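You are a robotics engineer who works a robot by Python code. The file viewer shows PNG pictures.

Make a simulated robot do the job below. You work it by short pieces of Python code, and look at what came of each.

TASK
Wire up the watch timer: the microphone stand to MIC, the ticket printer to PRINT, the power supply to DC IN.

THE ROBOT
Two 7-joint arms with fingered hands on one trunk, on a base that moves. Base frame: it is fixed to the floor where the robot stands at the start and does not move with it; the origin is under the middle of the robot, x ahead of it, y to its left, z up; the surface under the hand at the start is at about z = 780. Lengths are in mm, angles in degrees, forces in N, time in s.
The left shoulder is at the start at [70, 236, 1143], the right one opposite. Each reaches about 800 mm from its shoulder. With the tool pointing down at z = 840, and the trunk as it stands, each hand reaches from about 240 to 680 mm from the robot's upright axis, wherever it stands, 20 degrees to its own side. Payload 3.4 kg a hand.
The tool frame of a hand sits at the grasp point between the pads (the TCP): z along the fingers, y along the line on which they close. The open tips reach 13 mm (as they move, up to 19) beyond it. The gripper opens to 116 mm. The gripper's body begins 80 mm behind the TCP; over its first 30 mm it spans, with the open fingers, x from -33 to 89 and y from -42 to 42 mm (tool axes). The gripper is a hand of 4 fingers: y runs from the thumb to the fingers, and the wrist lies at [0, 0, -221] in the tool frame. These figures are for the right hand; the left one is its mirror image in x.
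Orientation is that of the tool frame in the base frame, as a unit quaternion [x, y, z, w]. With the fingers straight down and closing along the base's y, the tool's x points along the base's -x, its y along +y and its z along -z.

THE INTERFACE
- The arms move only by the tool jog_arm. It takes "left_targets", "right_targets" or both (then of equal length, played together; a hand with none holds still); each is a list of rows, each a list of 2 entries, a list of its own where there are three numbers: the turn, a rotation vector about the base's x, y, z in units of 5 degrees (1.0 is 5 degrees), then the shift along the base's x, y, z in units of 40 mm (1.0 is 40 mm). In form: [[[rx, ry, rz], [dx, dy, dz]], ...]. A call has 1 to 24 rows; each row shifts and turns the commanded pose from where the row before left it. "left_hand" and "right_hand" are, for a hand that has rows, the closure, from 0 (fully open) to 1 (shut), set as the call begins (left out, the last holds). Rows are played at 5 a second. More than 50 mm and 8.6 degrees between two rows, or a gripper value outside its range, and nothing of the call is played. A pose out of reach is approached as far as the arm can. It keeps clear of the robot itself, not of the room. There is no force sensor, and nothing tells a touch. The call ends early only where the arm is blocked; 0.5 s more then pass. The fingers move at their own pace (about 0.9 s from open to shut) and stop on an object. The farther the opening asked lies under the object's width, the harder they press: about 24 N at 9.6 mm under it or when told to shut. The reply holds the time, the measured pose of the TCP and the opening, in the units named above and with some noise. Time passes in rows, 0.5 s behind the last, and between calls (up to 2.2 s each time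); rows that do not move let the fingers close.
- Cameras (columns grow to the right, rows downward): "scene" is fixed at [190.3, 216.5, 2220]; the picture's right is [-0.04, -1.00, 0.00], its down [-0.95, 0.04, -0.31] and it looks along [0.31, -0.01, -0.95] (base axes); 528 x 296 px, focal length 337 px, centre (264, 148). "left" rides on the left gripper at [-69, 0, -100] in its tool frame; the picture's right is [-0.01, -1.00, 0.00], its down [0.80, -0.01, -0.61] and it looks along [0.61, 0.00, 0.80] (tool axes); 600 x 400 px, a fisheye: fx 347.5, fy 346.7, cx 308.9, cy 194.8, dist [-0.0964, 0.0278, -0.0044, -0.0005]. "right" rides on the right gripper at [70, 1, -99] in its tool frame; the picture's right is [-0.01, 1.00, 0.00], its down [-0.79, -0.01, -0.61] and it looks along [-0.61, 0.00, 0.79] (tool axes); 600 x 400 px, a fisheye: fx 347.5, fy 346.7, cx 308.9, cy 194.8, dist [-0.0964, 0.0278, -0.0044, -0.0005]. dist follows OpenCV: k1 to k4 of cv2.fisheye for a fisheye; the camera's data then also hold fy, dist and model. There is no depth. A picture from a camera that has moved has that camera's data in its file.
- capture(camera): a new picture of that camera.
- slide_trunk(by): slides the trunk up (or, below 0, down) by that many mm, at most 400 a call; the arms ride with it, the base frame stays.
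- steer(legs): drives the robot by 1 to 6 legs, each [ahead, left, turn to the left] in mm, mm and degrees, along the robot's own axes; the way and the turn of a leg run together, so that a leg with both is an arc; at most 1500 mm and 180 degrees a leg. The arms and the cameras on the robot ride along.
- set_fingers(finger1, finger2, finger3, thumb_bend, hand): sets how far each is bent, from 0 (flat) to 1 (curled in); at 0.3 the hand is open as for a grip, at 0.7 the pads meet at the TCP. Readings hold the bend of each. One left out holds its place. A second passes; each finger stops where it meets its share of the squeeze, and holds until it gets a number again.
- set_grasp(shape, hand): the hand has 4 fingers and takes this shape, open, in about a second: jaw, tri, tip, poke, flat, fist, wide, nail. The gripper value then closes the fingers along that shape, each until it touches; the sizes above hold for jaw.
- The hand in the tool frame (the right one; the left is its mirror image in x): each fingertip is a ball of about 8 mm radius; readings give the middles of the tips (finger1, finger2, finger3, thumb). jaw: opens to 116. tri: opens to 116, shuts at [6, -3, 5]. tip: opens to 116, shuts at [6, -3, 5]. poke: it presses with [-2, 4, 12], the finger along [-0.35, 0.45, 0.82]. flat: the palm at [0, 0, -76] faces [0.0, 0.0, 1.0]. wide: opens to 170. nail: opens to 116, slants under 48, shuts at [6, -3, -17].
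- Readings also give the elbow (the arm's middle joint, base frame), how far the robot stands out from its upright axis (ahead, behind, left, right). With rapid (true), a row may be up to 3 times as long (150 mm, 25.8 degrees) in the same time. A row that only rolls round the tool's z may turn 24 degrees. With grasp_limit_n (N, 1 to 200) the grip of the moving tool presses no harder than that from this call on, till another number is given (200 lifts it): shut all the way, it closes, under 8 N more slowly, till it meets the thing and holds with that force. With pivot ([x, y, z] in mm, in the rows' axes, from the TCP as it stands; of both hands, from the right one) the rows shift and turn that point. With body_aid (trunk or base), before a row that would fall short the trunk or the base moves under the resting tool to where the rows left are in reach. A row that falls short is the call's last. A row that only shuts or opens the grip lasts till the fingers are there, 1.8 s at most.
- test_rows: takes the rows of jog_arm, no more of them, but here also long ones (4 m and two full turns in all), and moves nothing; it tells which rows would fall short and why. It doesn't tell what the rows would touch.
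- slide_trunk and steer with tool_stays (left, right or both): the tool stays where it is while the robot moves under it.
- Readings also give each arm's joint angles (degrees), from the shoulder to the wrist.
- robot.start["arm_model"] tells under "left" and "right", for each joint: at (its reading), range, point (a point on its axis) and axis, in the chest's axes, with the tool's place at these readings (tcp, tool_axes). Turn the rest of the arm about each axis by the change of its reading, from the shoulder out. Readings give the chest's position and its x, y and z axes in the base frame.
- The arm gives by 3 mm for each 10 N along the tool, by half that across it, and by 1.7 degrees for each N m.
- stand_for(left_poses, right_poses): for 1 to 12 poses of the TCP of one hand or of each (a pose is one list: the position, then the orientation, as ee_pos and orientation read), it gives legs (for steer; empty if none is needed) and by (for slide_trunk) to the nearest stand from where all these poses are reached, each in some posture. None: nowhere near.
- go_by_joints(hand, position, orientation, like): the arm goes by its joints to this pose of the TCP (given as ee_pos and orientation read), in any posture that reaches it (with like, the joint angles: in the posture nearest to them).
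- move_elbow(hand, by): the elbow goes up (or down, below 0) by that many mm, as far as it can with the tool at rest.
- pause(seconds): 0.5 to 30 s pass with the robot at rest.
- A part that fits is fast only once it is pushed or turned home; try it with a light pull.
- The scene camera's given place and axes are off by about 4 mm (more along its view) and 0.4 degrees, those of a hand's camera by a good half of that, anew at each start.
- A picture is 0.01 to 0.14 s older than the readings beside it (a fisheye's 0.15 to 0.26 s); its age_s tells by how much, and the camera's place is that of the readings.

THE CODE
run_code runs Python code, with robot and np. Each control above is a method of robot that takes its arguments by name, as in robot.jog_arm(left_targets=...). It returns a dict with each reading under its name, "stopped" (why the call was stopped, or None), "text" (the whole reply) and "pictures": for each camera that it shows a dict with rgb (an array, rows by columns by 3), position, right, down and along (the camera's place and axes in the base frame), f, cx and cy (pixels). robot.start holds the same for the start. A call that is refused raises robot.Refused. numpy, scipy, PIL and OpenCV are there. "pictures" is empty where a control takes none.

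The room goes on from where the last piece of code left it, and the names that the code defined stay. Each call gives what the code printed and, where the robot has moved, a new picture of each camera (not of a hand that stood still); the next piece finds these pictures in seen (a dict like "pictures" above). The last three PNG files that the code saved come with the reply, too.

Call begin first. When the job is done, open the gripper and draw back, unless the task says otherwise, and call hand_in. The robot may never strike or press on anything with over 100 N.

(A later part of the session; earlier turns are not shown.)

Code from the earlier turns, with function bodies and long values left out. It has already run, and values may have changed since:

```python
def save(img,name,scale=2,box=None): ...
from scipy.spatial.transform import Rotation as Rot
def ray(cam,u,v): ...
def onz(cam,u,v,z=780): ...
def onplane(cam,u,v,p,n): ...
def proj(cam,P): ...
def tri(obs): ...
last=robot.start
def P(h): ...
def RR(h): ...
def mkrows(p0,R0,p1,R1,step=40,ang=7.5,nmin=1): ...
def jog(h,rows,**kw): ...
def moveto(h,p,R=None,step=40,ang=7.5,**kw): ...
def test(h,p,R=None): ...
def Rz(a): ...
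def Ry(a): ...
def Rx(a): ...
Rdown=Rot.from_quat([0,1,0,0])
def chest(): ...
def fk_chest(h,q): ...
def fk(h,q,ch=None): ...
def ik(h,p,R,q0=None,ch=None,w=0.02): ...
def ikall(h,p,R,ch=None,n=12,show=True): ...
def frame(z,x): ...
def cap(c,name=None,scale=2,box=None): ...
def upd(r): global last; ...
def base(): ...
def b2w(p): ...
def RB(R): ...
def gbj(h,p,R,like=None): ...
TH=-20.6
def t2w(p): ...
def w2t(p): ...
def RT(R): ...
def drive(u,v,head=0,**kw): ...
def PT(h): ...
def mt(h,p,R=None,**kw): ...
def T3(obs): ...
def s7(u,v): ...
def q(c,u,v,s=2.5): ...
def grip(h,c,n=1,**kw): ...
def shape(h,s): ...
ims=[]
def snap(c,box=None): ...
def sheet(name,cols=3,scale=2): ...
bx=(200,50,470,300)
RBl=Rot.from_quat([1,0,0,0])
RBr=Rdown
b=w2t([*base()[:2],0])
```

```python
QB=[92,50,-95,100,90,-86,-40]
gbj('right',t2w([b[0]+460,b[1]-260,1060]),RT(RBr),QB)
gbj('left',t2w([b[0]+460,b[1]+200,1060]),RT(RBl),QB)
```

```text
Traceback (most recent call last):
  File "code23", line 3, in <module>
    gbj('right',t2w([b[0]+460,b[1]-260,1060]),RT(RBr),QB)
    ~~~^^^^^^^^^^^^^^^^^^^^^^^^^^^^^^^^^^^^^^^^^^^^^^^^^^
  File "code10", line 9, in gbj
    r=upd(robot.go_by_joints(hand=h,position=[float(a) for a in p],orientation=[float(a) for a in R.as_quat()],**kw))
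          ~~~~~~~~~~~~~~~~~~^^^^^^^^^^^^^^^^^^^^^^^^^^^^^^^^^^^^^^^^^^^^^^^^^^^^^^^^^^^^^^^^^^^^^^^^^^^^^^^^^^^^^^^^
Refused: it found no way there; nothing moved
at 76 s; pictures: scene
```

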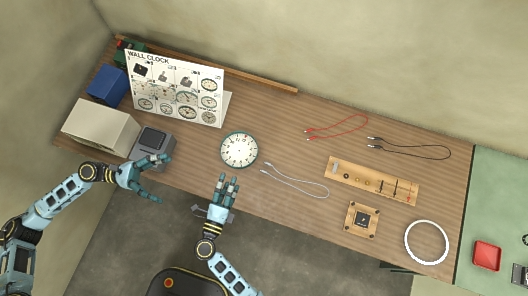

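```python
def jplan(h,qg,n=4,show=True):
    q0=np.array(last[h+'_joint angles']);out=[]
    for i in range(1,n+1):
        qq=q0+(np.array(qg)-q0)*i/n;p,R,pts=fk(h,qq);out.append((qq,p,R))
        if show: print(qq,'tcpT',w2t(p),'wrist',w2t(pts[5]),'elbow',w2t(pts[3]))
    return out
jplan('right',QB,6);jplan('left',QB,6)
```

```text
[ 48.2  45.2 -65.2 115.8 140.2  38.3 -89.4] tcpT [ 291.7  540.4 1187.2] wrist [  94.7  449.4 1143.2] elbow [ -64.7  190.  1126.6]
[ 56.9  46.1 -71.1 112.7 130.2  13.5 -79.5] tcpT [ 253.2  613.1 1191.1] wrist [ 113.7  444.7 1156.7] elbow [ -49.8  187.4 1152.2]
[ 65.7  47.1 -77.1 109.5 120.2 -11.4 -69.7] tcpT [ 210.6  641.7 1145.1] wrist [ 132.7  436.3 1173.2] elbow [ -39.1  184.5 1179.3]
[ 74.5  48.1 -83.1 106.3 110.1 -36.3 -59.8] tcpT [ 185.8  609.1 1076. ] wrist [ 151.2  424.3 1193. ] elbow [ -32.6  181.5 1207.2]
[ 83.2  49.  -89.  103.2 100.1 -61.1 -49.9] tcpT [ 182.6  517.2 1024. ] wrist [ 168.3  408.7 1216.5] elbow [ -30.4  178.2 1235.3]
[ 92.  50. -95. 100.  90. -86. -40.] tcpT [ 186.   388.9 1022.4] wrist [ 183.2  389.6 1243.8] elbow [ -32.4  174.8 1262.9]
[ 54.8  45.2 -52.6  98.4 134.1 -48.7   7.6] tcpT [ 198.   616.7 1181. ] wrist [ 183.9  835.6 1210.8] elbow [ -54.7 1015.9 1151.6]
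[ 62.3  46.1 -61.1  98.7 125.3 -56.1  -1.9] tcpT [ 177.1  618.2 1134. ] wrist [ 183.5  822.  1220.3] elbow [ -45.4 1017.8 1173.4]
[ 69.7  47.1 -69.5  99.  116.5 -63.6 -11.4] tcpT [ 166.8  642.5 1087.9] wrist [ 182.6  813.3 1227.8] elbow [ -39.1 1020.2 1195.7]
[ 77.1  48.1 -78.   99.4 107.6 -71.1 -21. ] tcpT [ 166.3  686.9 1050.1] wrist [ 181.6  809.7 1233.8] elbow [ -35.8 1022.9 1218.2]
[ 84.6  49.  -86.5  99.7  98.8 -78.5 -30.5] tcpT [ 173.1  747.2 1026.9] wrist [ 180.9  811.1 1238.8] elbow [ -35.5 1025.9 1240.4]
[ 92.  50. -95. 100.  90. -86. -40.] tcpT [ 183.1  817.7 1022. ] wrist [ 180.3  817.3 1243.4] elbow [ -38.  1029.3 1262.1]
at 76 s; pictures: none, as the robot has not moved
```

```python
def jgo(h,qg,n=3):
    for qq,p,R in jplan(h,qg,n,False): gbj(h,p,R,qq)
jgo('left',QB,2)
jgo('right',QB,3)
```

```text
left at [ 383.   541.6 1087.6] err [ 0.9 -1.1 -0.3] ang 0.41 j [67.5, 46.8, -66.3, 99.8, 114.7, -65.2, -10.1] elbow [322.7, 971.3, 1189.0]
left at [ 459.7  701.  1023.1] err [ 0.6 -0.   1.1] ang 0.28 j [91.8, 50.5, -94.5, 101.0, 89.9, -86.4, -39.3] elbow [328.8, 978.7, 1260.9]
right at [ 453.9  485.5 1190. ] err [ 0.6 -0.7  0.1] ang 0.34 j [58.5, 46.8, -73.1, 113.6, 130.1, 14.9, -78.4] elbow [21.7, 191.5, 1155.2]
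right at [ 388.5  506.  1075.1] err [-0.3  0.3 -0. ] ang 0.31 j [76.7, 48.8, -85.7, 107.3, 111.7, -34.7, -60.1] elbow [31.9, 180.5, 1214.2]
right at [ 311.1  299.2 1022. ] err [-0.6 -0.2  0.1] ang 0.58 j [92.8, 50.8, -95.2, 101.3, 90.6, -85.8, -39.5] elbow [26.3, 173.1, 1259.7]
at 84 s; pictures: scene, right, left
```

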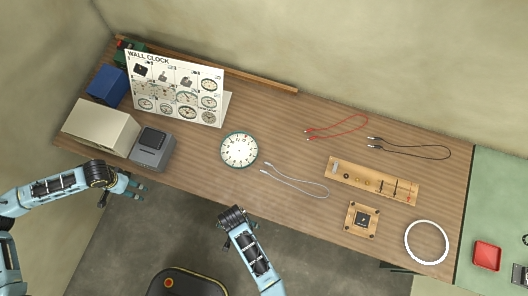

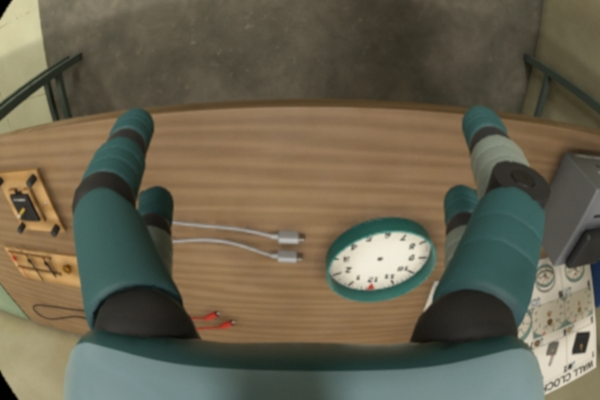

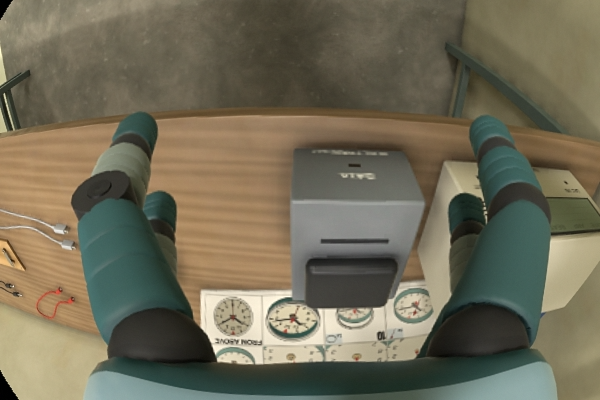

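```python
def flip(cam,name,scale=2,box=None):
    a=cam['rgb']
    if box: a=a[box[1]:box[3],box[0]:box[2]]
    save(np.ascontiguousarray(a[::-1,::-1]),name,scale)
p1=seen['left']
upd(robot.slide_trunk(by=-100))
mt('left',[200,878,830],RBl)
p2=cap('left')
mt('left',[255,878,830],RBl)
p3=cap('left')
save(p2['rgb'],'l1.png',2)
save(p3['rgb'],'l2.png',6,(210,130,410,290))
```

```text
left T [196.  879.5 829.1] err [-4.   1.5 -0.9] ang 0.15 j [81.9, 53.9, -97.6, 92.4, 84.3, -75.9, -50.9] elbowT [ -55.1 1042.7 1132.1]
left T [258.  879.6 831.5] err [3.  1.6 1.5] ang 0.52 j [83.2, 42.2, -97.9, 72.1, 89.1, -76.5, -60.5] elbowT [ -13.1 1001.1 1126.7]
at 88 s; pictures: scene, right, left, l1.png, l2.png
```

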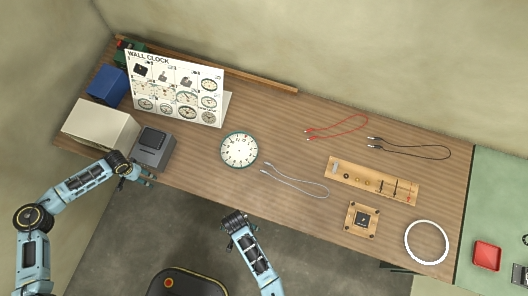

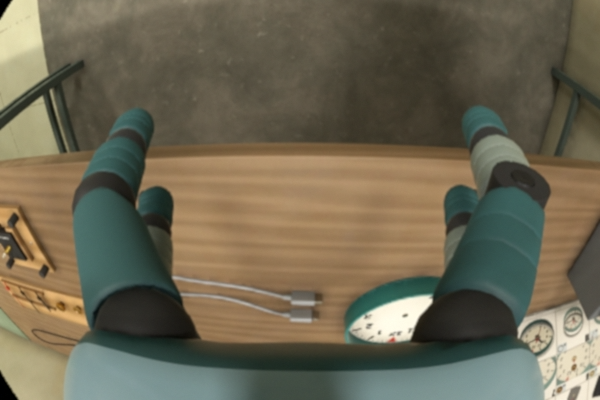

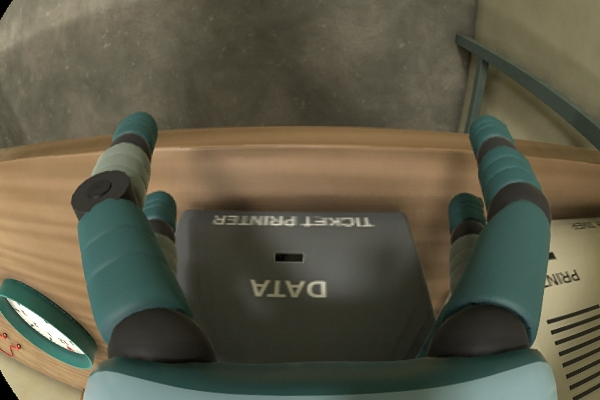

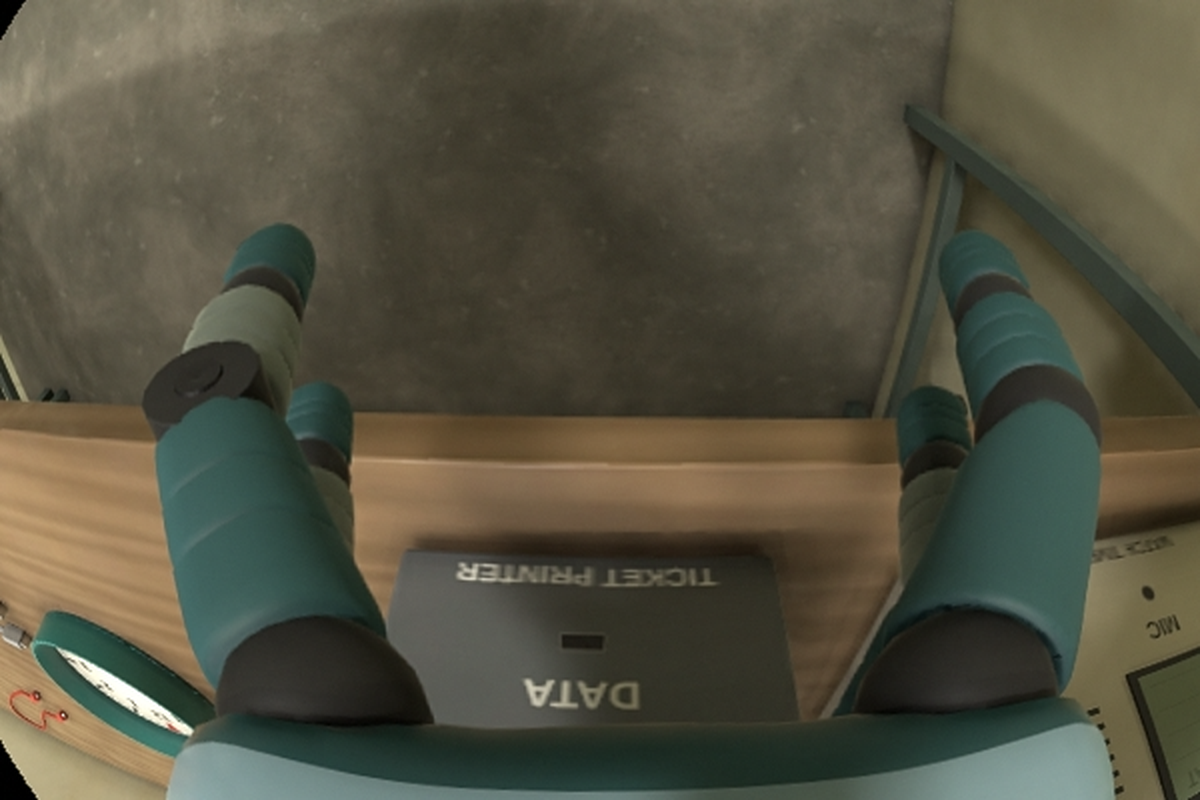

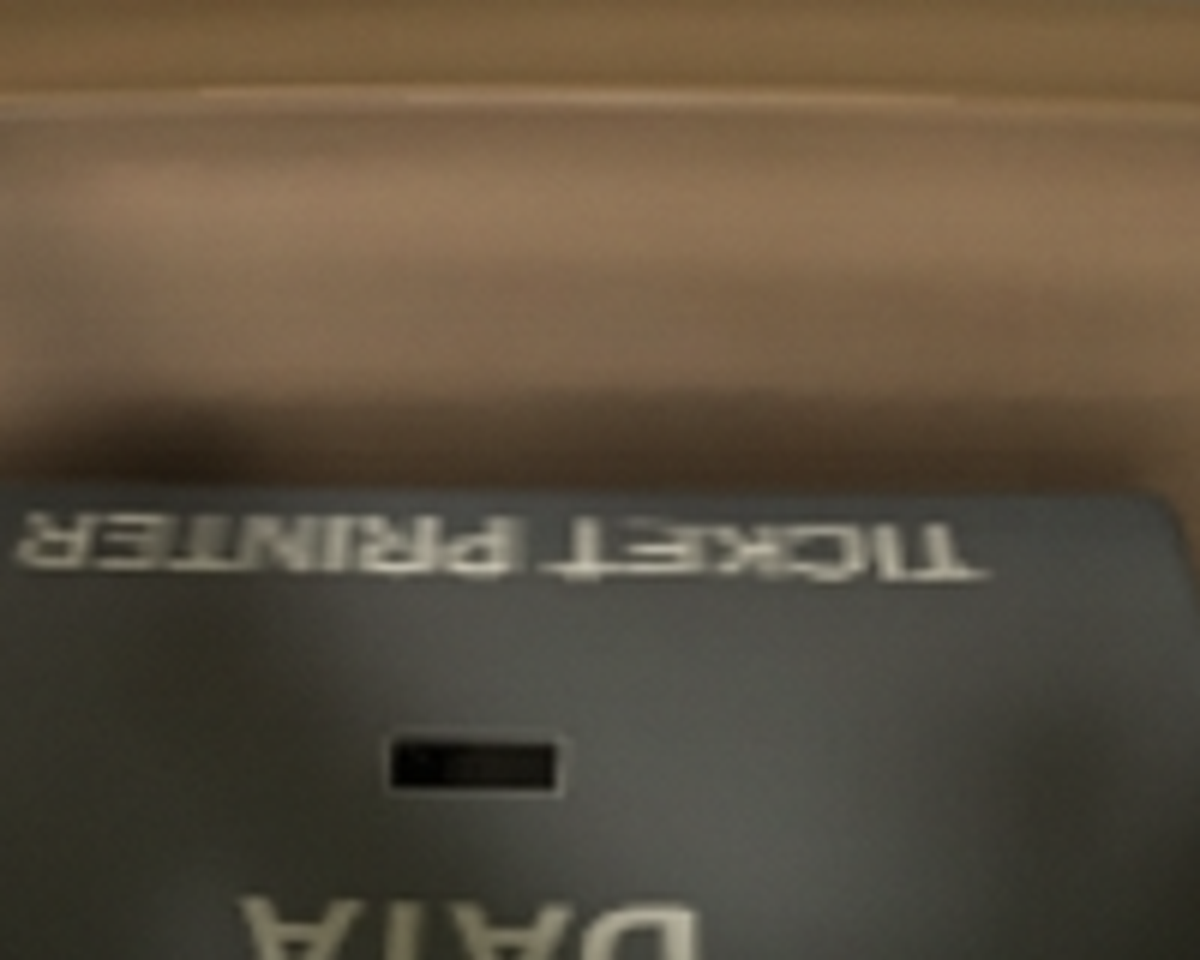

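```python
def blob(cam,u,v,r=20,thr=None):
    g=cam['rgb'].astype(float).mean(2); u=int(round(u));v=int(round(v))
    w=g[v-r:v+r+1,u-r:u+r+1]; bg=np.median(w); lo=np.percentile(w,1)
    m=np.clip((bg-w)/(bg-lo)*2-0.5,0,1)
    from scipy import ndimage as ni
    lab,n=ni.label(m>0.3)
    ys,xs=np.indices(w.shape)
    best=min(range(1,n+1),key=lambda i:np.hypot(xs[lab==i].mean()-r,ys[lab==i].mean()-r)-0.5*np.sqrt((lab==i).sum()))
    mm=m*ni.binary_dilation(lab==best,iterations=1)
    return np.array([u-r+(mm*xs).sum()/mm.sum(),v-r+(mm*ys).sum()/mm.sum()]),mm.sum()
np.set_printoptions(precision=2)
for i in range(8):
    upd(robot.pause(seconds=0.5)); c=cap('left')
    print(last['time_s'],PT('left'),w2t(c['position']),blob(c,289,257)[0],last['chest position'],last['chest axes'][2],base())
print(last['text'])
```

```text
88.4 [258.49 877.77 829.  ] [190.58 878.53 930.  ] [286.19 255.62] [-68.8, 667.4, 1154.3] [0.0029, -0.001, 1.0] [-70.6 665.7 -20.2]
88.9 [258.49 877.77 828.9 ] [190.68 878.56 929.9 ] [286.12 255.91] [-68.7, 667.3, 1154.3] [0.003, -0.0011, 1.0] [-70.6 665.7 -20.2]
89.4 [258.49 877.77 828.9 ] [190.68 878.56 929.9 ] [286.14 255.9 ] [-68.7, 667.3, 1154.3] [0.003, -0.0011, 1.0] [-70.6 665.7 -20.2]
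89.9 [258.49 877.77 828.9 ] [190.68 878.56 929.9 ] [286.24 255.91] [-68.7, 667.3, 1154.3] [0.003, -0.0011, 1.0] [-70.6 665.7 -20.2]
90.4 [258.49 877.77 828.9 ] [190.68 878.56 929.9 ] [286.19 255.91] [-68.7, 667.3, 1154.3] [0.003, -0.0011, 1.0] [-70.6 665.7 -20.2]
90.9 [258.49 877.77 828.9 ] [190.68 878.56 929.9 ] [286.16 255.91] [-68.7, 667.3, 1154.3] [0.003, -0.0011, 1.0] [-70.6 665.7 -20.2]
91.4 [258.49 877.77 828.9 ] [190.68 878.56 929.9 ] [286.18 255.9 ] [-68.7, 667.3, 1154.3] [0.003, -0.0011, 1.0] [-70.6 665.7 -20.2]
91.9 [258.49 877.77 828.9 ] [190.68 878.56 929.9 ] [286.21 255.9 ] [-68.7, 667.3, 1154.3] [0.003, -0.0011, 1.0] [-70.6 665.7 -20.2]
taken
at 92 s; pictures: scene
```

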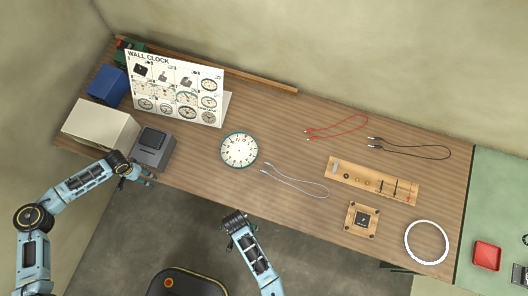

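```python
def rel(h,d,rot=(0,0,0),n=None,step=40,settle=0,**kw):
    d=t2w(d); rv=t2w(rot)
    n=n or int(max(1,np.ceil(np.linalg.norm(d)/step),np.ceil(np.linalg.norm(rv)/7.5)))
    rows=[[list(map(float,rv/n/5)),list(map(float,d/n/40))]]*n+[[[0,0,0],[0,0,0]]]*settle
    return jog(h,rows,**kw)
for d in [(0,0.5,0),(0,0.5,0),(0,-0.5,0),(0,-0.5,0),(0,0,0.5),(0,0,0.5),(0,0,-0.5),(0,0,-0.5),(-10,0,0),(10,0,0),(0,0,0)]:
    rel('left',d,settle=2); c=cap('left')
    print(d,PT('left'),blob(c,289,262)[0],last['chest position'])
```

```text
(0, 0.5, 0) [258.29 878.02 830.5 ] [285.85 254.24] [-68.6, 667.3, 1154.3]
(0, 0.5, 0) [258.29 878.02 830.5 ] [285.85 253.96] [-68.7, 667.3, 1154.3]
(0, -0.5, 0) [257.69 877.9  830.4 ] [287.29 254.39] [-68.7, 667.3, 1154.3]
(0, -0.5, 0) [258.02 877.6  830.6 ] [287.43 253.76] [-68.7, 667.3, 1154.3]
(0, 0, 0.5) [257.93 877.56 830.6 ] [287.53 253.83] [-68.7, 667.3, 1154.3]
(0, 0, 0.5) [258.63 877.4  830.2 ] [288.56 252.99] [-68.7, 667.3, 1154.3]
(0, 0, -0.5) [258.52 876.29 830.6 ] [289.48 252.98] [-68.6, 667.3, 1154.3]
(0, 0, -0.5) [258.57 876.42 829.3 ] [289.63 254.19] [-68.6, 667.3, 1154.3]
(-10, 0, 0) [247.68 875.85 829.4 ] [290.94 267.81] [-68.7, 667.3, 1154.3]
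(10, 0, 0) [257.53 875.49 829.3 ] [290.97 256.2 ] [-68.7, 667.3, 1154.3]
(0, 0, 0) [257.5  875.58 829.3 ] [290.34 255.88] [-68.6, 667.3, 1154.3]
at 100 s; pictures: scene
```

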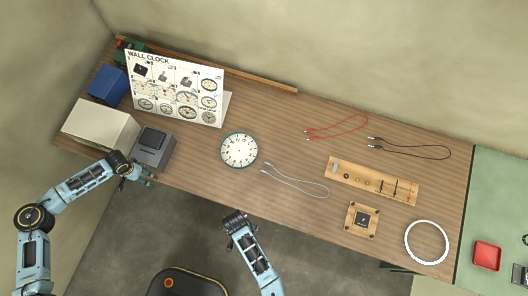

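```python
for d in [(0,0,0)]*4+[(0,1,0)]*4+[(0,-1,0)]*4+[(0,0,1)]*3+[(0,0,-1)]*3:
    rel('left',d,settle=0); c=cap('left')
    print(d,PT('left'),blob(c,289,256)[0],last['left_joint angles'],last['time_s'])
```

```text
(0, 0, 0) [257.53 875.49 829.3 ] [290.43 255.91] [82.8, 42.0, -97.4, 72.0, 88.6, -76.6, -60.3] 100.3
(0, 0, 0) [257.53 875.49 829.3 ] [290.44 255.9 ] [82.8, 42.0, -97.4, 72.0, 88.6, -76.6, -60.3] 100.6
(0, 0, 0) [257.53 875.49 829.3 ] [290.5  255.92] [82.8, 42.0, -97.4, 72.0, 88.6, -76.6, -60.3] 100.9
(0, 0, 0) [257.53 875.49 829.3 ] [290.59 255.91] [82.8, 42.0, -97.4, 72.0, 88.6, -76.6, -60.3] 101.2
(0, 1, 0) [258.27 876.94 830.2 ] [290.58 255.93] [82.8, 42.1, -97.4, 72.1, 88.6, -76.6, -60.4] 101.7
(0, 1, 0) [258.57 878.12 829.8 ] [288.71 255.74] [82.9, 42.0, -97.3, 71.8, 88.7, -76.7, -60.6] 102.3
(0, 1, 0) [258.49 878.63 830.  ] [286.34 254.12] [82.9, 42.1, -97.3, 71.8, 88.7, -76.7, -60.7] 102.7
(0, 1, 0) [258.36 879.54 830.5 ] [282.91 254.44] [82.8, 42.3, -97.3, 71.8, 88.7, -76.7, -60.9] 103.7
(0, -1, 0) [258.49 879.48 830.8 ] [281.57 254.34] [82.8, 42.3, -97.2, 71.8, 88.7, -76.7, -60.9] 104.2
(0, -1, 0) [257.51 877.83 830.6 ] [284.45 254.03] [82.9, 42.3, -97.2, 72.0, 88.6, -76.8, -60.6] 104.7
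(0, -1, 0) [258.37 876.66 830.8 ] [285.17 254.01] [82.9, 42.1, -97.2, 71.9, 88.6, -76.9, -60.5] 105.4
(0, -1, 0) [257.81 876.45 830.7 ] [289.22 254.56] [82.8, 42.0, -97.2, 72.0, 88.6, -76.8, -60.4] 106.2
(0, 0, 1) [257.94 876.39 830.8 ] [289.33 253.9 ] [82.8, 42.0, -97.2, 72.0, 88.6, -76.8, -60.4] 106.4
(0, 0, 1) [258.47 875.84 831.2 ] [289.83 253.51] [83.0, 42.0, -97.1, 72.1, 88.6, -77.0, -60.3] 106.9
(0, 0, 1) [256.34 876.11 833.1 ] [290.56 251.29] [83.1, 42.2, -97.0, 72.2, 88.6, -77.1, -60.3] 107.3
(0, 0, -1) [259.09 876.18 831.  ] [289.23 249.72] [83.0, 42.1, -97.0, 72.1, 88.6, -77.1, -60.4] 107.7
(0, 0, -1) [259.19 875.9  831.3 ] [289.89 250.09] [82.9, 42.0, -97.0, 72.0, 88.6, -77.0, -60.4] 108.1
(0, 0, -1) [259.33 877.24 830.  ] [289.42 252.93] [82.8, 41.9, -97.1, 71.8, 88.5, -76.9, -60.5] 108.9
at 109 s; pictures: scene
```

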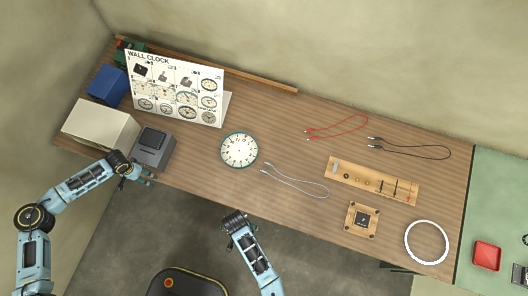

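```python
def look(c,name=None,scale=2,box=None):
    upd(robot.pause(seconds=0.5)); return cap(c,name,scale,box)
rel('left',(-70,-60,0)); rel('left',(0,0,90))
upd(robot.slide_trunk(by=100))
drive(-40,150)
print(PT('left'),PT('right'))
test('left',t2w([470,350,860]),RT(Rz(90)*RBl))
```

```text
base T [-50.66 158.08   0.  ] 0.10000000000000142 stands out [542.0, 263.0, 491.0, 497.0]
[ 444.86  366.02 1018.6 ] [ 439.75  -60.34 1022.1 ]
every row is in reach
left fingertips at the last pose, as now bent (base frame): [[617.0, 123.0, 855.0], [631.0, 158.0, 855.0], [507.0, 204.0, 855.0], [494.0, 169.0, 855.0]]
at 117 s; pictures: scene, right, left
```

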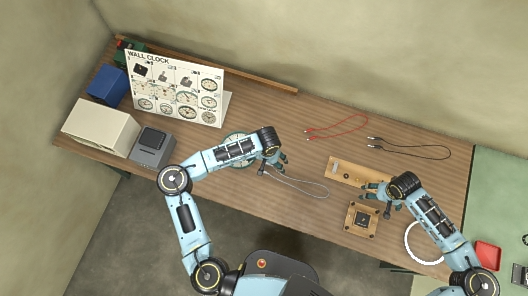

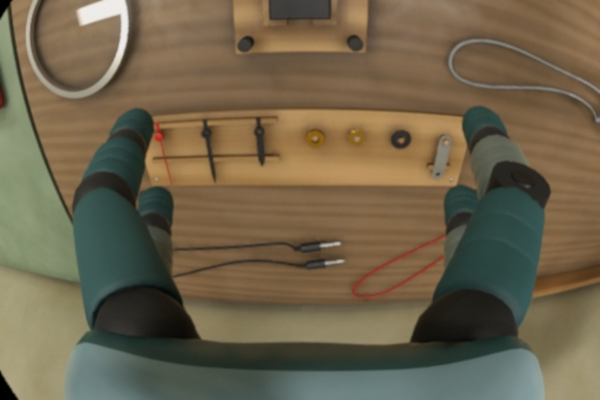

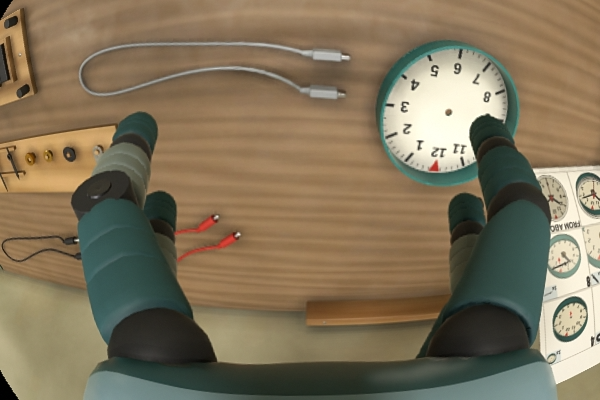

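```python
u0=seen['left']
mt('left',[440,365,850],RBl)
u1=look('left','l1.png',6,(220,110,420,270))
mt('left',[540,300,900],RBl)
drive(10,150)
mt('left',[640,240,850],RBl)
r1=look('left','l2.png',6,(220,110,420,270))
```

```text
left T [439.27 365.84 849.9 ] err [-0.73  0.84 -0.1 ] ang 0.33 j [74.9, 43.3, -102.3, 88.7, 78.8, -67.3, -41.0] elbowT [ 231.3   558.17 1195.9 ]
left T [539.49 299.57 901.  ] err [-0.51 -0.43  1.  ] ang 0.09 j [78.1, 19.8, -95.2, 56.0, 85.7, -76.0, -52.6] elbowT [ 284.6   454.17 1200.1 ]
base T [ 12.76 143.68   0.  ] 0.10000000000000142 stands out [634.0, 263.0, 369.0, 497.0]
left T [629.24 257.77 867.  ] err [-10.76  17.77  17.  ] ang 0.16 j [73.9, -4.7, -97.4, 14.1, 91.9, -72.9, -70.3] elbowT [ 343.73  332.39 1182.  ]
at 124 s; pictures: scene, right, left, l1.png, l2.png
```

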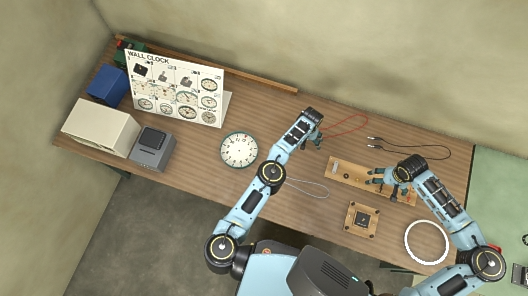

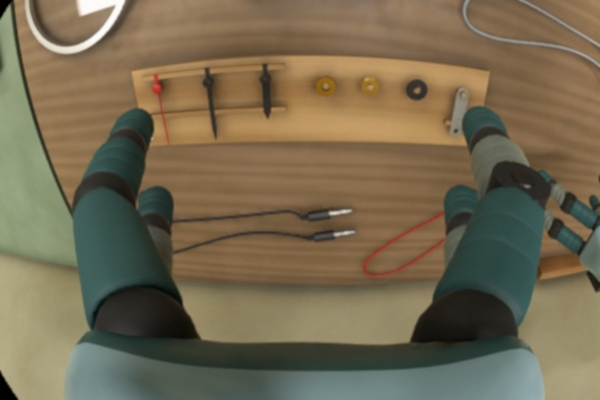

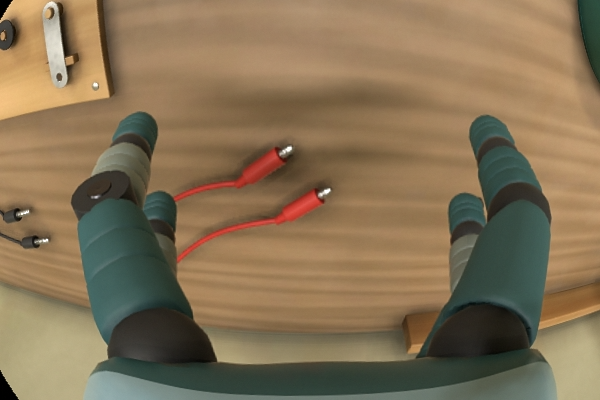

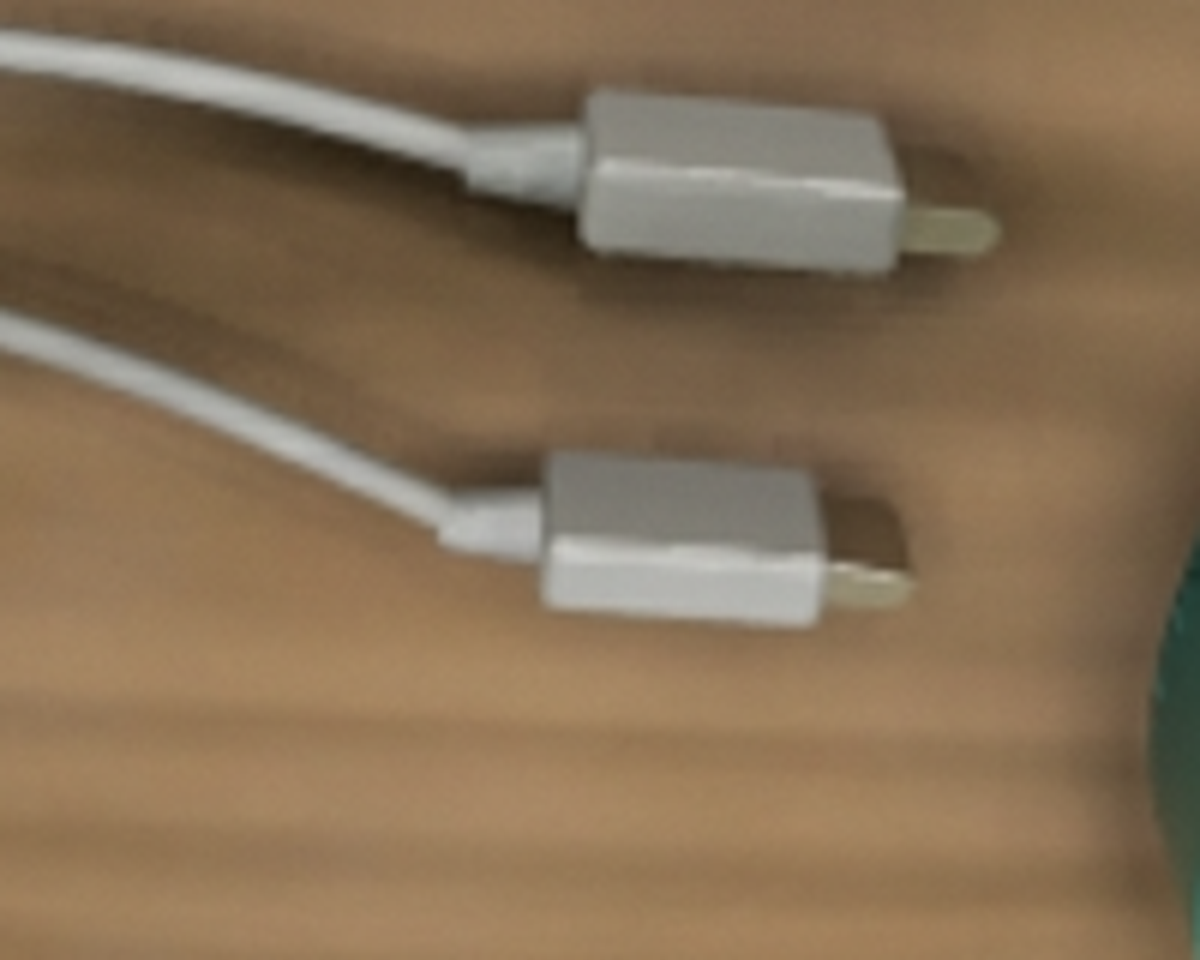

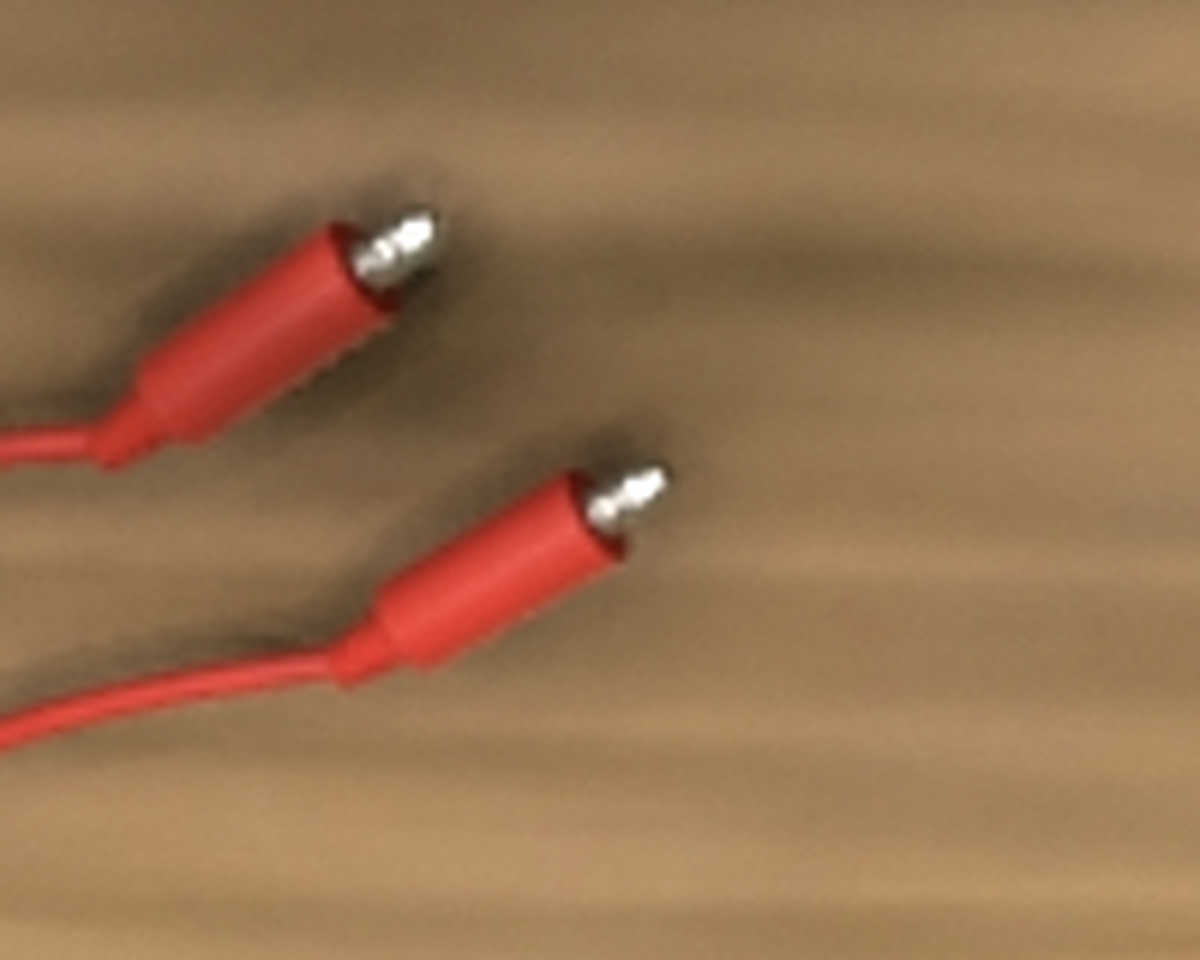

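```python
def z6(c,u,v,box=(220,110),s=6): return (c,box[0]+(u+.5)/s-.5,box[1]+(v+.5)/s-.5)
def TZ(o,z): return w2t(onz(*o,z))
print('usb1 top corners',[TZ(z6(u1,*p),790) for p in [(592,160),(903,190),(587,248),(893,275)]])
print('usb1 bottom near',[TZ(z6(u1,*p),780) for p in [(592,90),(880,115)]])
print('usb1 tip, relief',TZ(z6(u1,1002,232),786),TZ(z6(u1,465,160),785))
print('usb2 top corners',[TZ(z6(u1,*p),790) for p in [(547,540),(823,555),(543,608),(818,627)]])
print('usb2 bottom near',[TZ(z6(u1,*p),780) for p in [(550,453),(812,473)]])
print('red1',[TZ(z6(r1,*p),786) for p in [(435,213),(365,268),(168,410),(100,452),(332,225),(395,310)]])
print('red2',[TZ(z6(r1,*p),786) for p in [(672,472),(598,515),(400,635),(338,670),(570,470),(627,550)]])
save(u0['rgb'],'l1.png',10,(280,30,380,110))
```

```text
usb1 top corners [array([454.78, 371.94, 790.  ]), array([457. , 399.6, 790. ]), array([463.71, 371.72, 790.  ]), array([465.86, 399.58, 790.  ])]
usb1 bottom near [array([452.76, 372.11, 780.  ]), array([454.52, 398.72, 780.  ])]
usb1 tip, relief [463.21 410.28 786.  ] [457.54 360.74 785.  ]
usb2 top corners [array([496.84, 368.64, 790.  ]), array([498.4 , 396.08, 790.  ]), array([505.57, 368.36, 790.  ]), array([507.83, 396.49, 790.  ])]
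usb2 bottom near [array([493.51, 368.91, 780.  ]), array([495.63, 395.75, 780.  ])]
red1 [array([662.91, 248.74, 786.  ]), array([669.33, 241.53, 786.  ]), array([686.91, 219.63, 786.  ]), array([692.49, 211.46, 786.  ]), array([664.28, 238.38, 786.  ]), array([674.36, 244.45, 786.  ])]
red2 [array([694.75, 273.78, 786.  ]), array([700.68, 265.92, 786.  ]), array([718.29, 243.64, 786.  ]), array([723.82, 236.17, 786.  ]), array([694.59, 262.74, 786.  ]), array([705.56, 269.28, 786.  ])]
at 124 s; pictures: l1.png
```

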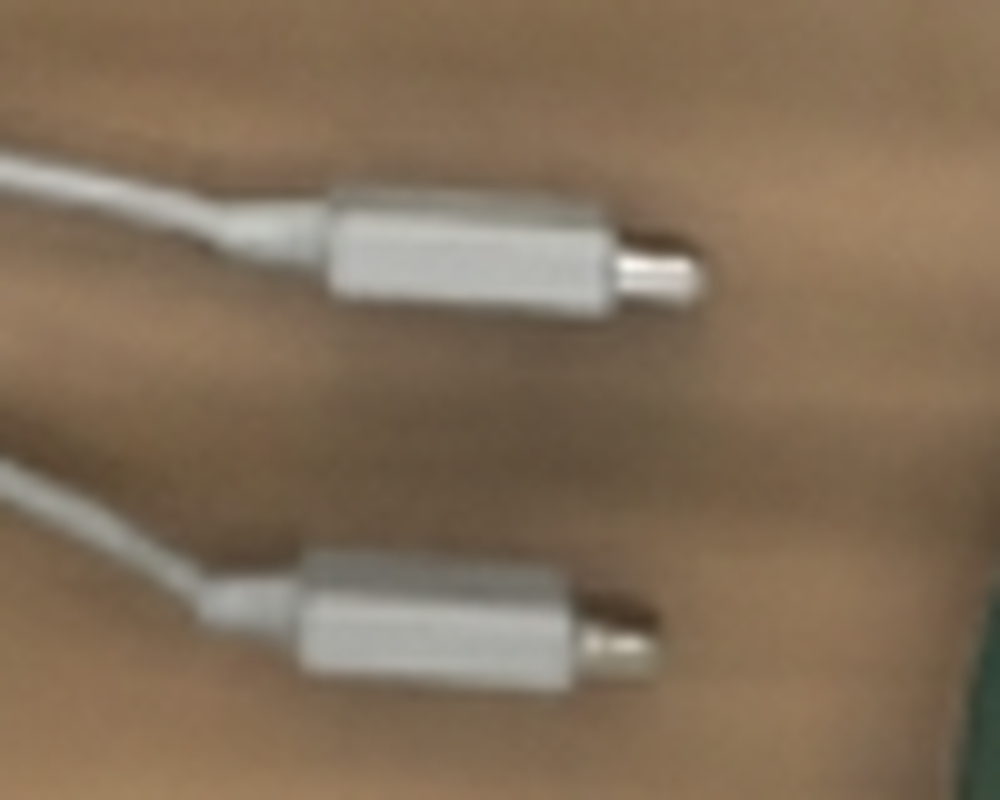

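```python
def bT():
    b=base(); return np.r_[w2t([b[0],b[1],0])[:2],b[2]-TH]
b=bT()
mt('left',[b[0]+450,b[1]+200,1060],RBl)
mt('right',[b[0]+400,b[1]-220,1060],RBr)
drive(-80,450)
drive(-80,760)
print(PT('left'),PT('right'),w2t(last['left_elbow']))
```

```text
left T [ 460.28  343.19 1062.2 ] err [-2.48 -0.49  2.2 ] ang 0.12 j [91.1, 53.6, -87.0, 110.9, 91.8, -93.2, -32.4] elbowT [ 266.33  584.91 1265.3 ]
right T [ 411.01  -77.12 1063.9 ] err [-1.75 -0.8   3.9 ] ang 0.49 j [95.0, 63.8, -90.7, 123.3, 93.4, -91.5, -30.4] elbowT [ 226.97 -323.32 1272.2 ]
base T [-78.64 457.91   0.  ] 0.0 stands out [495.0, 263.0, 505.0, 531.0]
base T [-81.94 760.28   0.  ] 0.10000000000000142 stands out [495.0, 263.0, 504.0, 531.0]
[ 364.52  960.9  1062.9 ] [ 316.64  540.04 1063.9 ] [ 176.36 1196.03 1268.3 ]
at 133 s; pictures: scene, right, left
```

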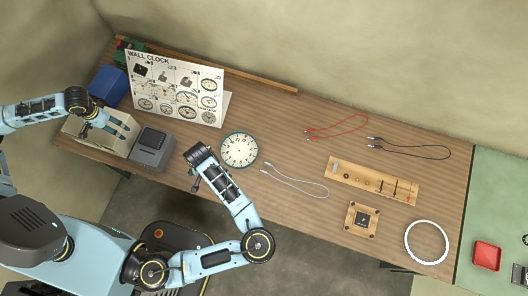

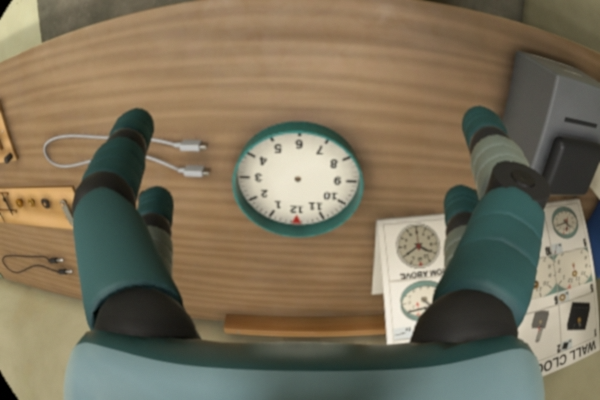

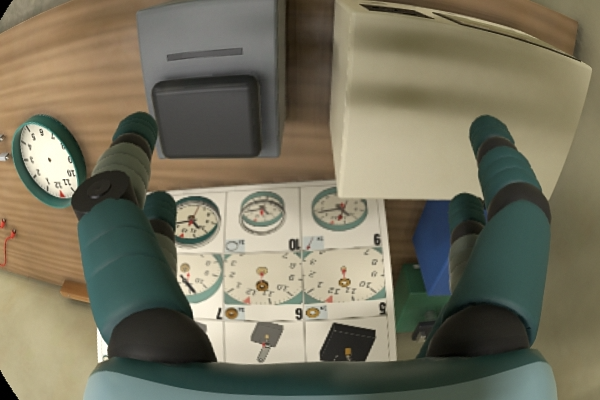

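```python
mt('left',[440,1100,1040],RBl)
mt('left',[450,1175,1030],Rz(-5)*RBl)
mt('right',[316,540,1120],RBr)
upd(robot.slide_trunk(by=-50))
print(last['stands out'],last['chest position'])
g1=look('left','l1.png',2)
drive(60,760)
print(PT('left'),PT('right'),w2t(last['left_elbow']))
g2=look('left','l2.png',2)
```

```text
left T [ 441.89 1098.41 1040.1 ] err [ 1.89 -1.59  0.1 ] ang 0.19 j [89.3, 58.3, -88.8, 85.9, 89.6, -90.4, -62.2] elbowT [ 156.61 1213.92 1259.9 ]
left T [ 450.55 1177.41 1028.3 ] err [ 0.55  2.41 -1.7 ] ang 0.05 j [87.3, 61.3, -87.6, 75.3, 88.7, -89.6, -81.1] elbowT [ 145.58 1221.1  1255.4 ]
right T [ 316.3   540.66 1120.7 ] err [0.3  0.66 0.7 ] ang 0.12 j [100.0, 62.3, -85.2, 121.0, 100.8, -99.1, -30.2] elbowT [ 139.41  297.58 1289.4 ]
[573.0, 263.0, 524.0, 529.0] [195.3, 740.0, 1213.1]
base T [ 58.03 759.37   0.  ] -0.29999999999999716 stands out [575.0, 263.0, 523.0, 529.0]
[ 593.6  1175.41  978.4 ] [ 459.62  539.08 1071.3 ] [ 286.36 1223.7  1208.5 ]
at 141 s; pictures: scene, right, left, l1.png, l2.png
```

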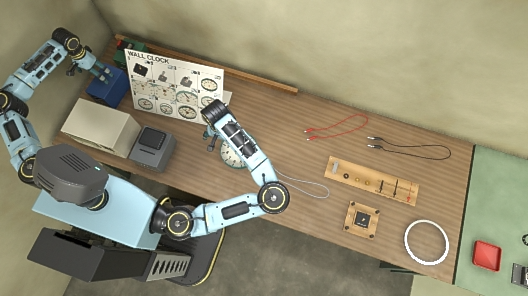

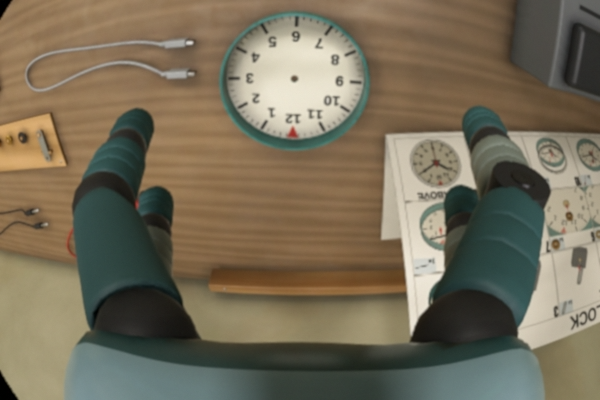

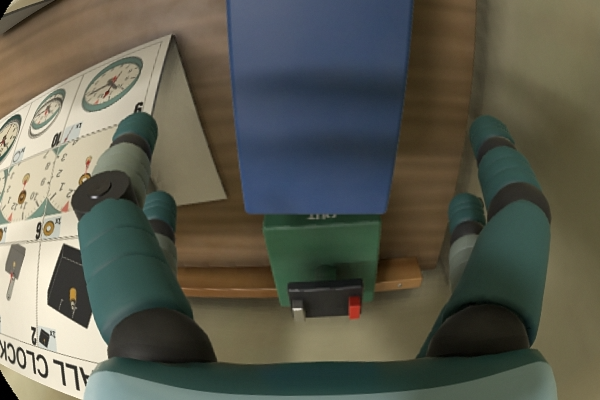

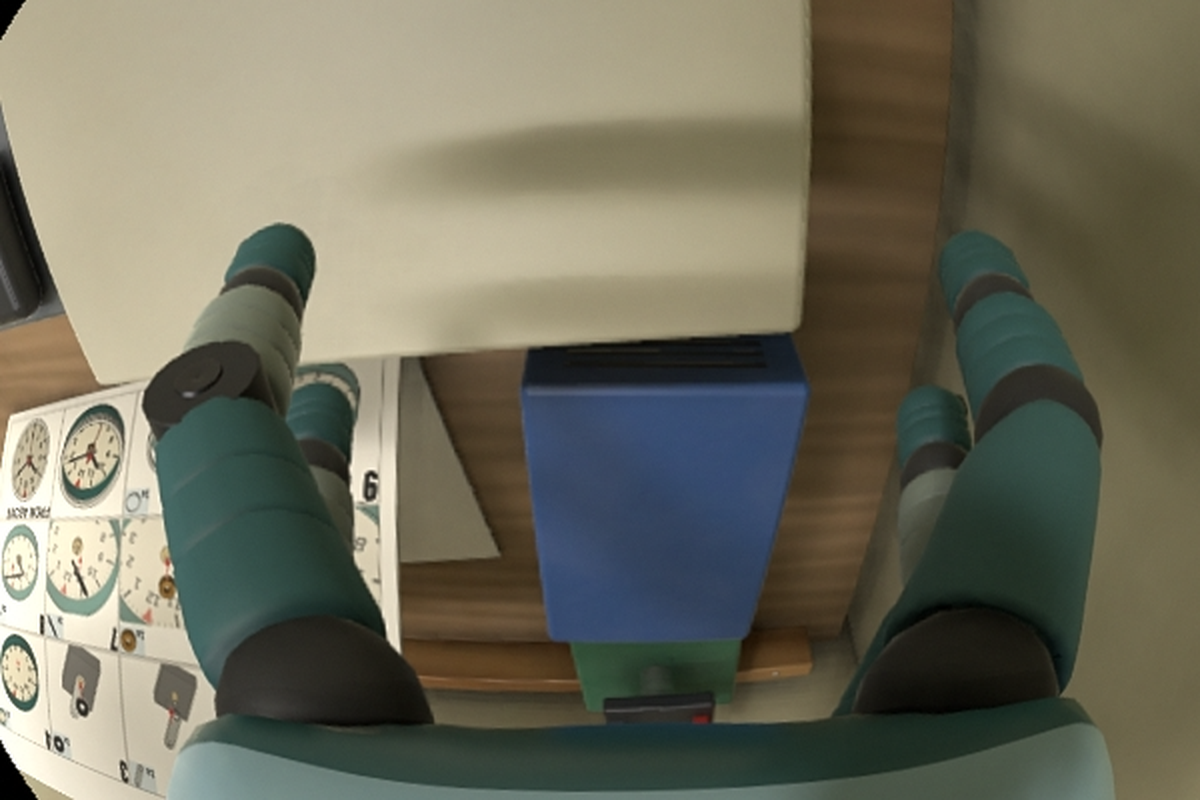

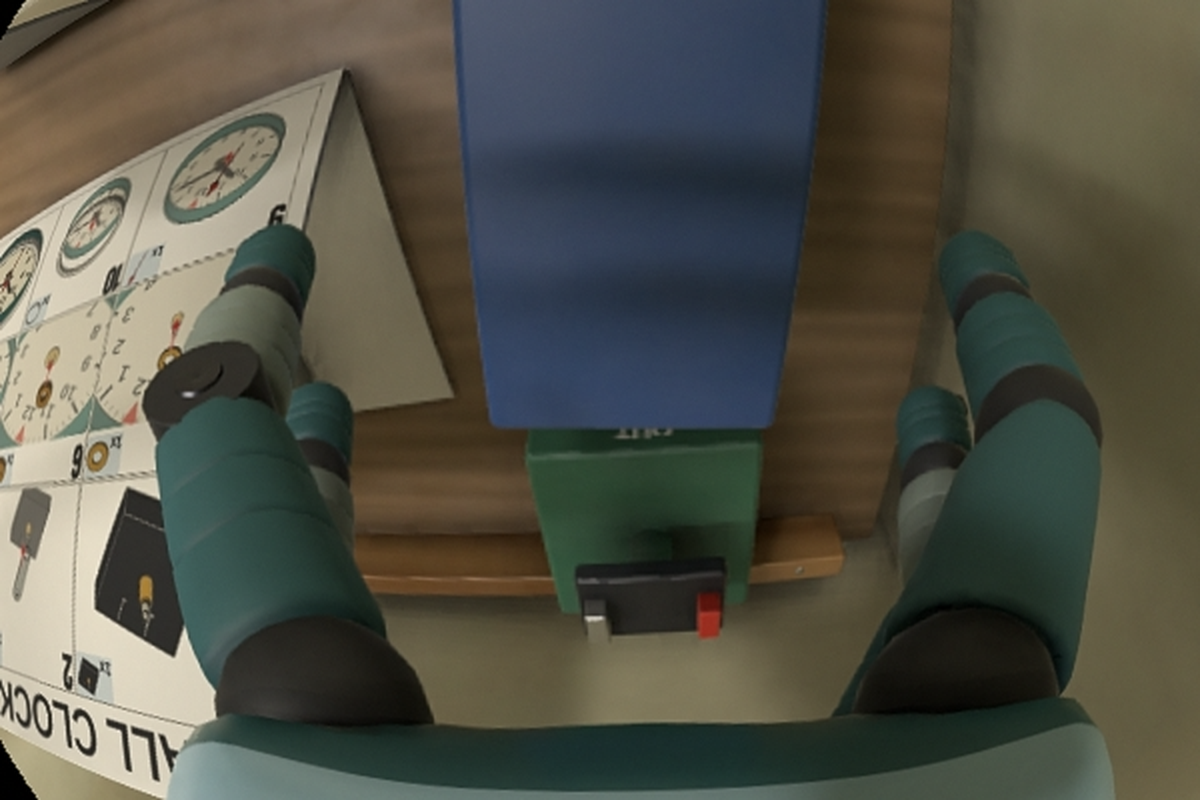

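```python
print(T3([q(g1,551,641,2),q(g2,491,428,2)]),T3([q(g1,746,639,2),q(g2,773,428,2)]))
cs=[w2t(onz(c,u/2,v/2,900)) for c,u,v in [(g1,523,388),(g1,809,385),(g2,491,428),(g2,773,428),(g2,455,20),(g2,826,20)]]
print(cs, np.mean(cs[:4],0))
```

```text
(array([ 674.03, 1127.1 ,  898.12]), [1.1, 1.1]) (array([ 682.89, 1224.75,  897.76]), [0.3, 0.3])
[array([ 515.51, 1142.87,  900.  ]), array([ 521.97, 1237.11,  900.  ]), array([ 672.74, 1126.51,  900.  ]), array([ 680.84, 1223.89,  900.  ]), array([ 536.05, 1139.16,  900.  ]), array([ 542.24, 1235.58,  900.  ])] [ 597.76 1182.6   900.  ]
at 141 s; pictures: none, as the robot has not moved
```

```python
PSU0=np.array([597,1181,-5.3])
mt('left',[598,1182,930],Rz(-5.5)*RBl,step=25)
a=look('left','l1.png',2)
print([w2t(onz(a,u,v,900)) for u,v in []])
```

```text
left T [ 598.36 1180.08  930.3 ] err [ 0.36 -1.92  0.3 ] ang 0.29 j [82.2, 58.6, -89.1, 70.5, 88.0, -83.3, -83.6] elbowT [ 293.29 1214.66 1189.1 ]
[]
at 143 s; pictures: scene, left, l1.png
```

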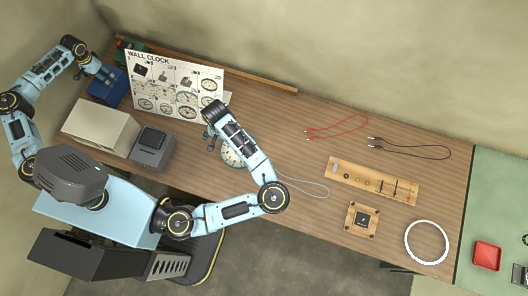

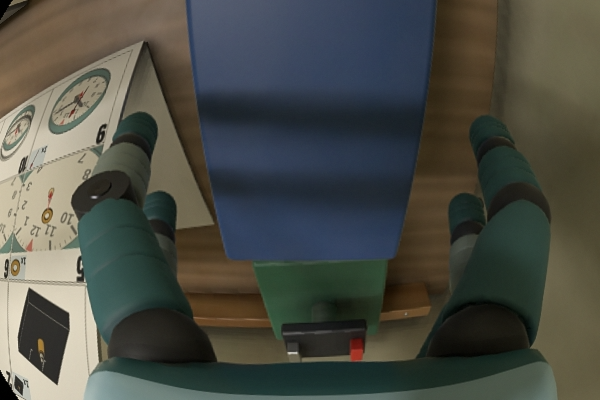

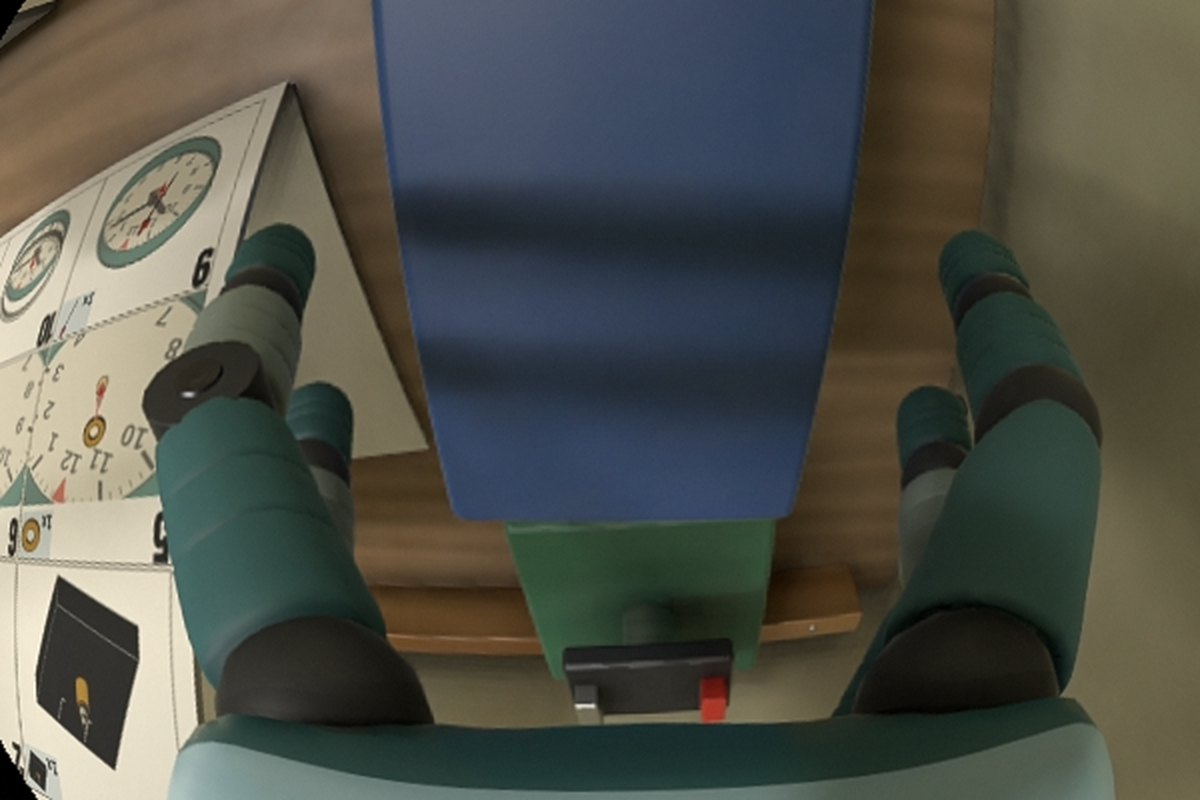

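```python
rel('left',(0,1,-62),step=16); print(PT('left'))
grip('left',1.0,n=3)
a=look('left'); 
rel('left',(0,0,15),step=5); print(PT('left'),last['left_finger_gap'],last['left_orientation'])
a2=look('left')
save(np.hstack([a['rgb'],a2['rgb']]),'l1.png',1.3)
```

```text
[ 599.87 1181.18  869.1 ]
left jaw c 1.0 gap 107.6 tips [[-19.1, 61.5, 5.5], [18.5, 59.6, 5.8], [19.2, -57.5, 5.9], [-19.0, -57.5, 5.6]] bend [0.34, 0.34, 0.35, 0.33]
[ 599.54 1184.9   873.1 ] 107.6 [0.974, -0.227, -0.001, 0.001]
at 147 s; pictures: scene, left, l1.png
```

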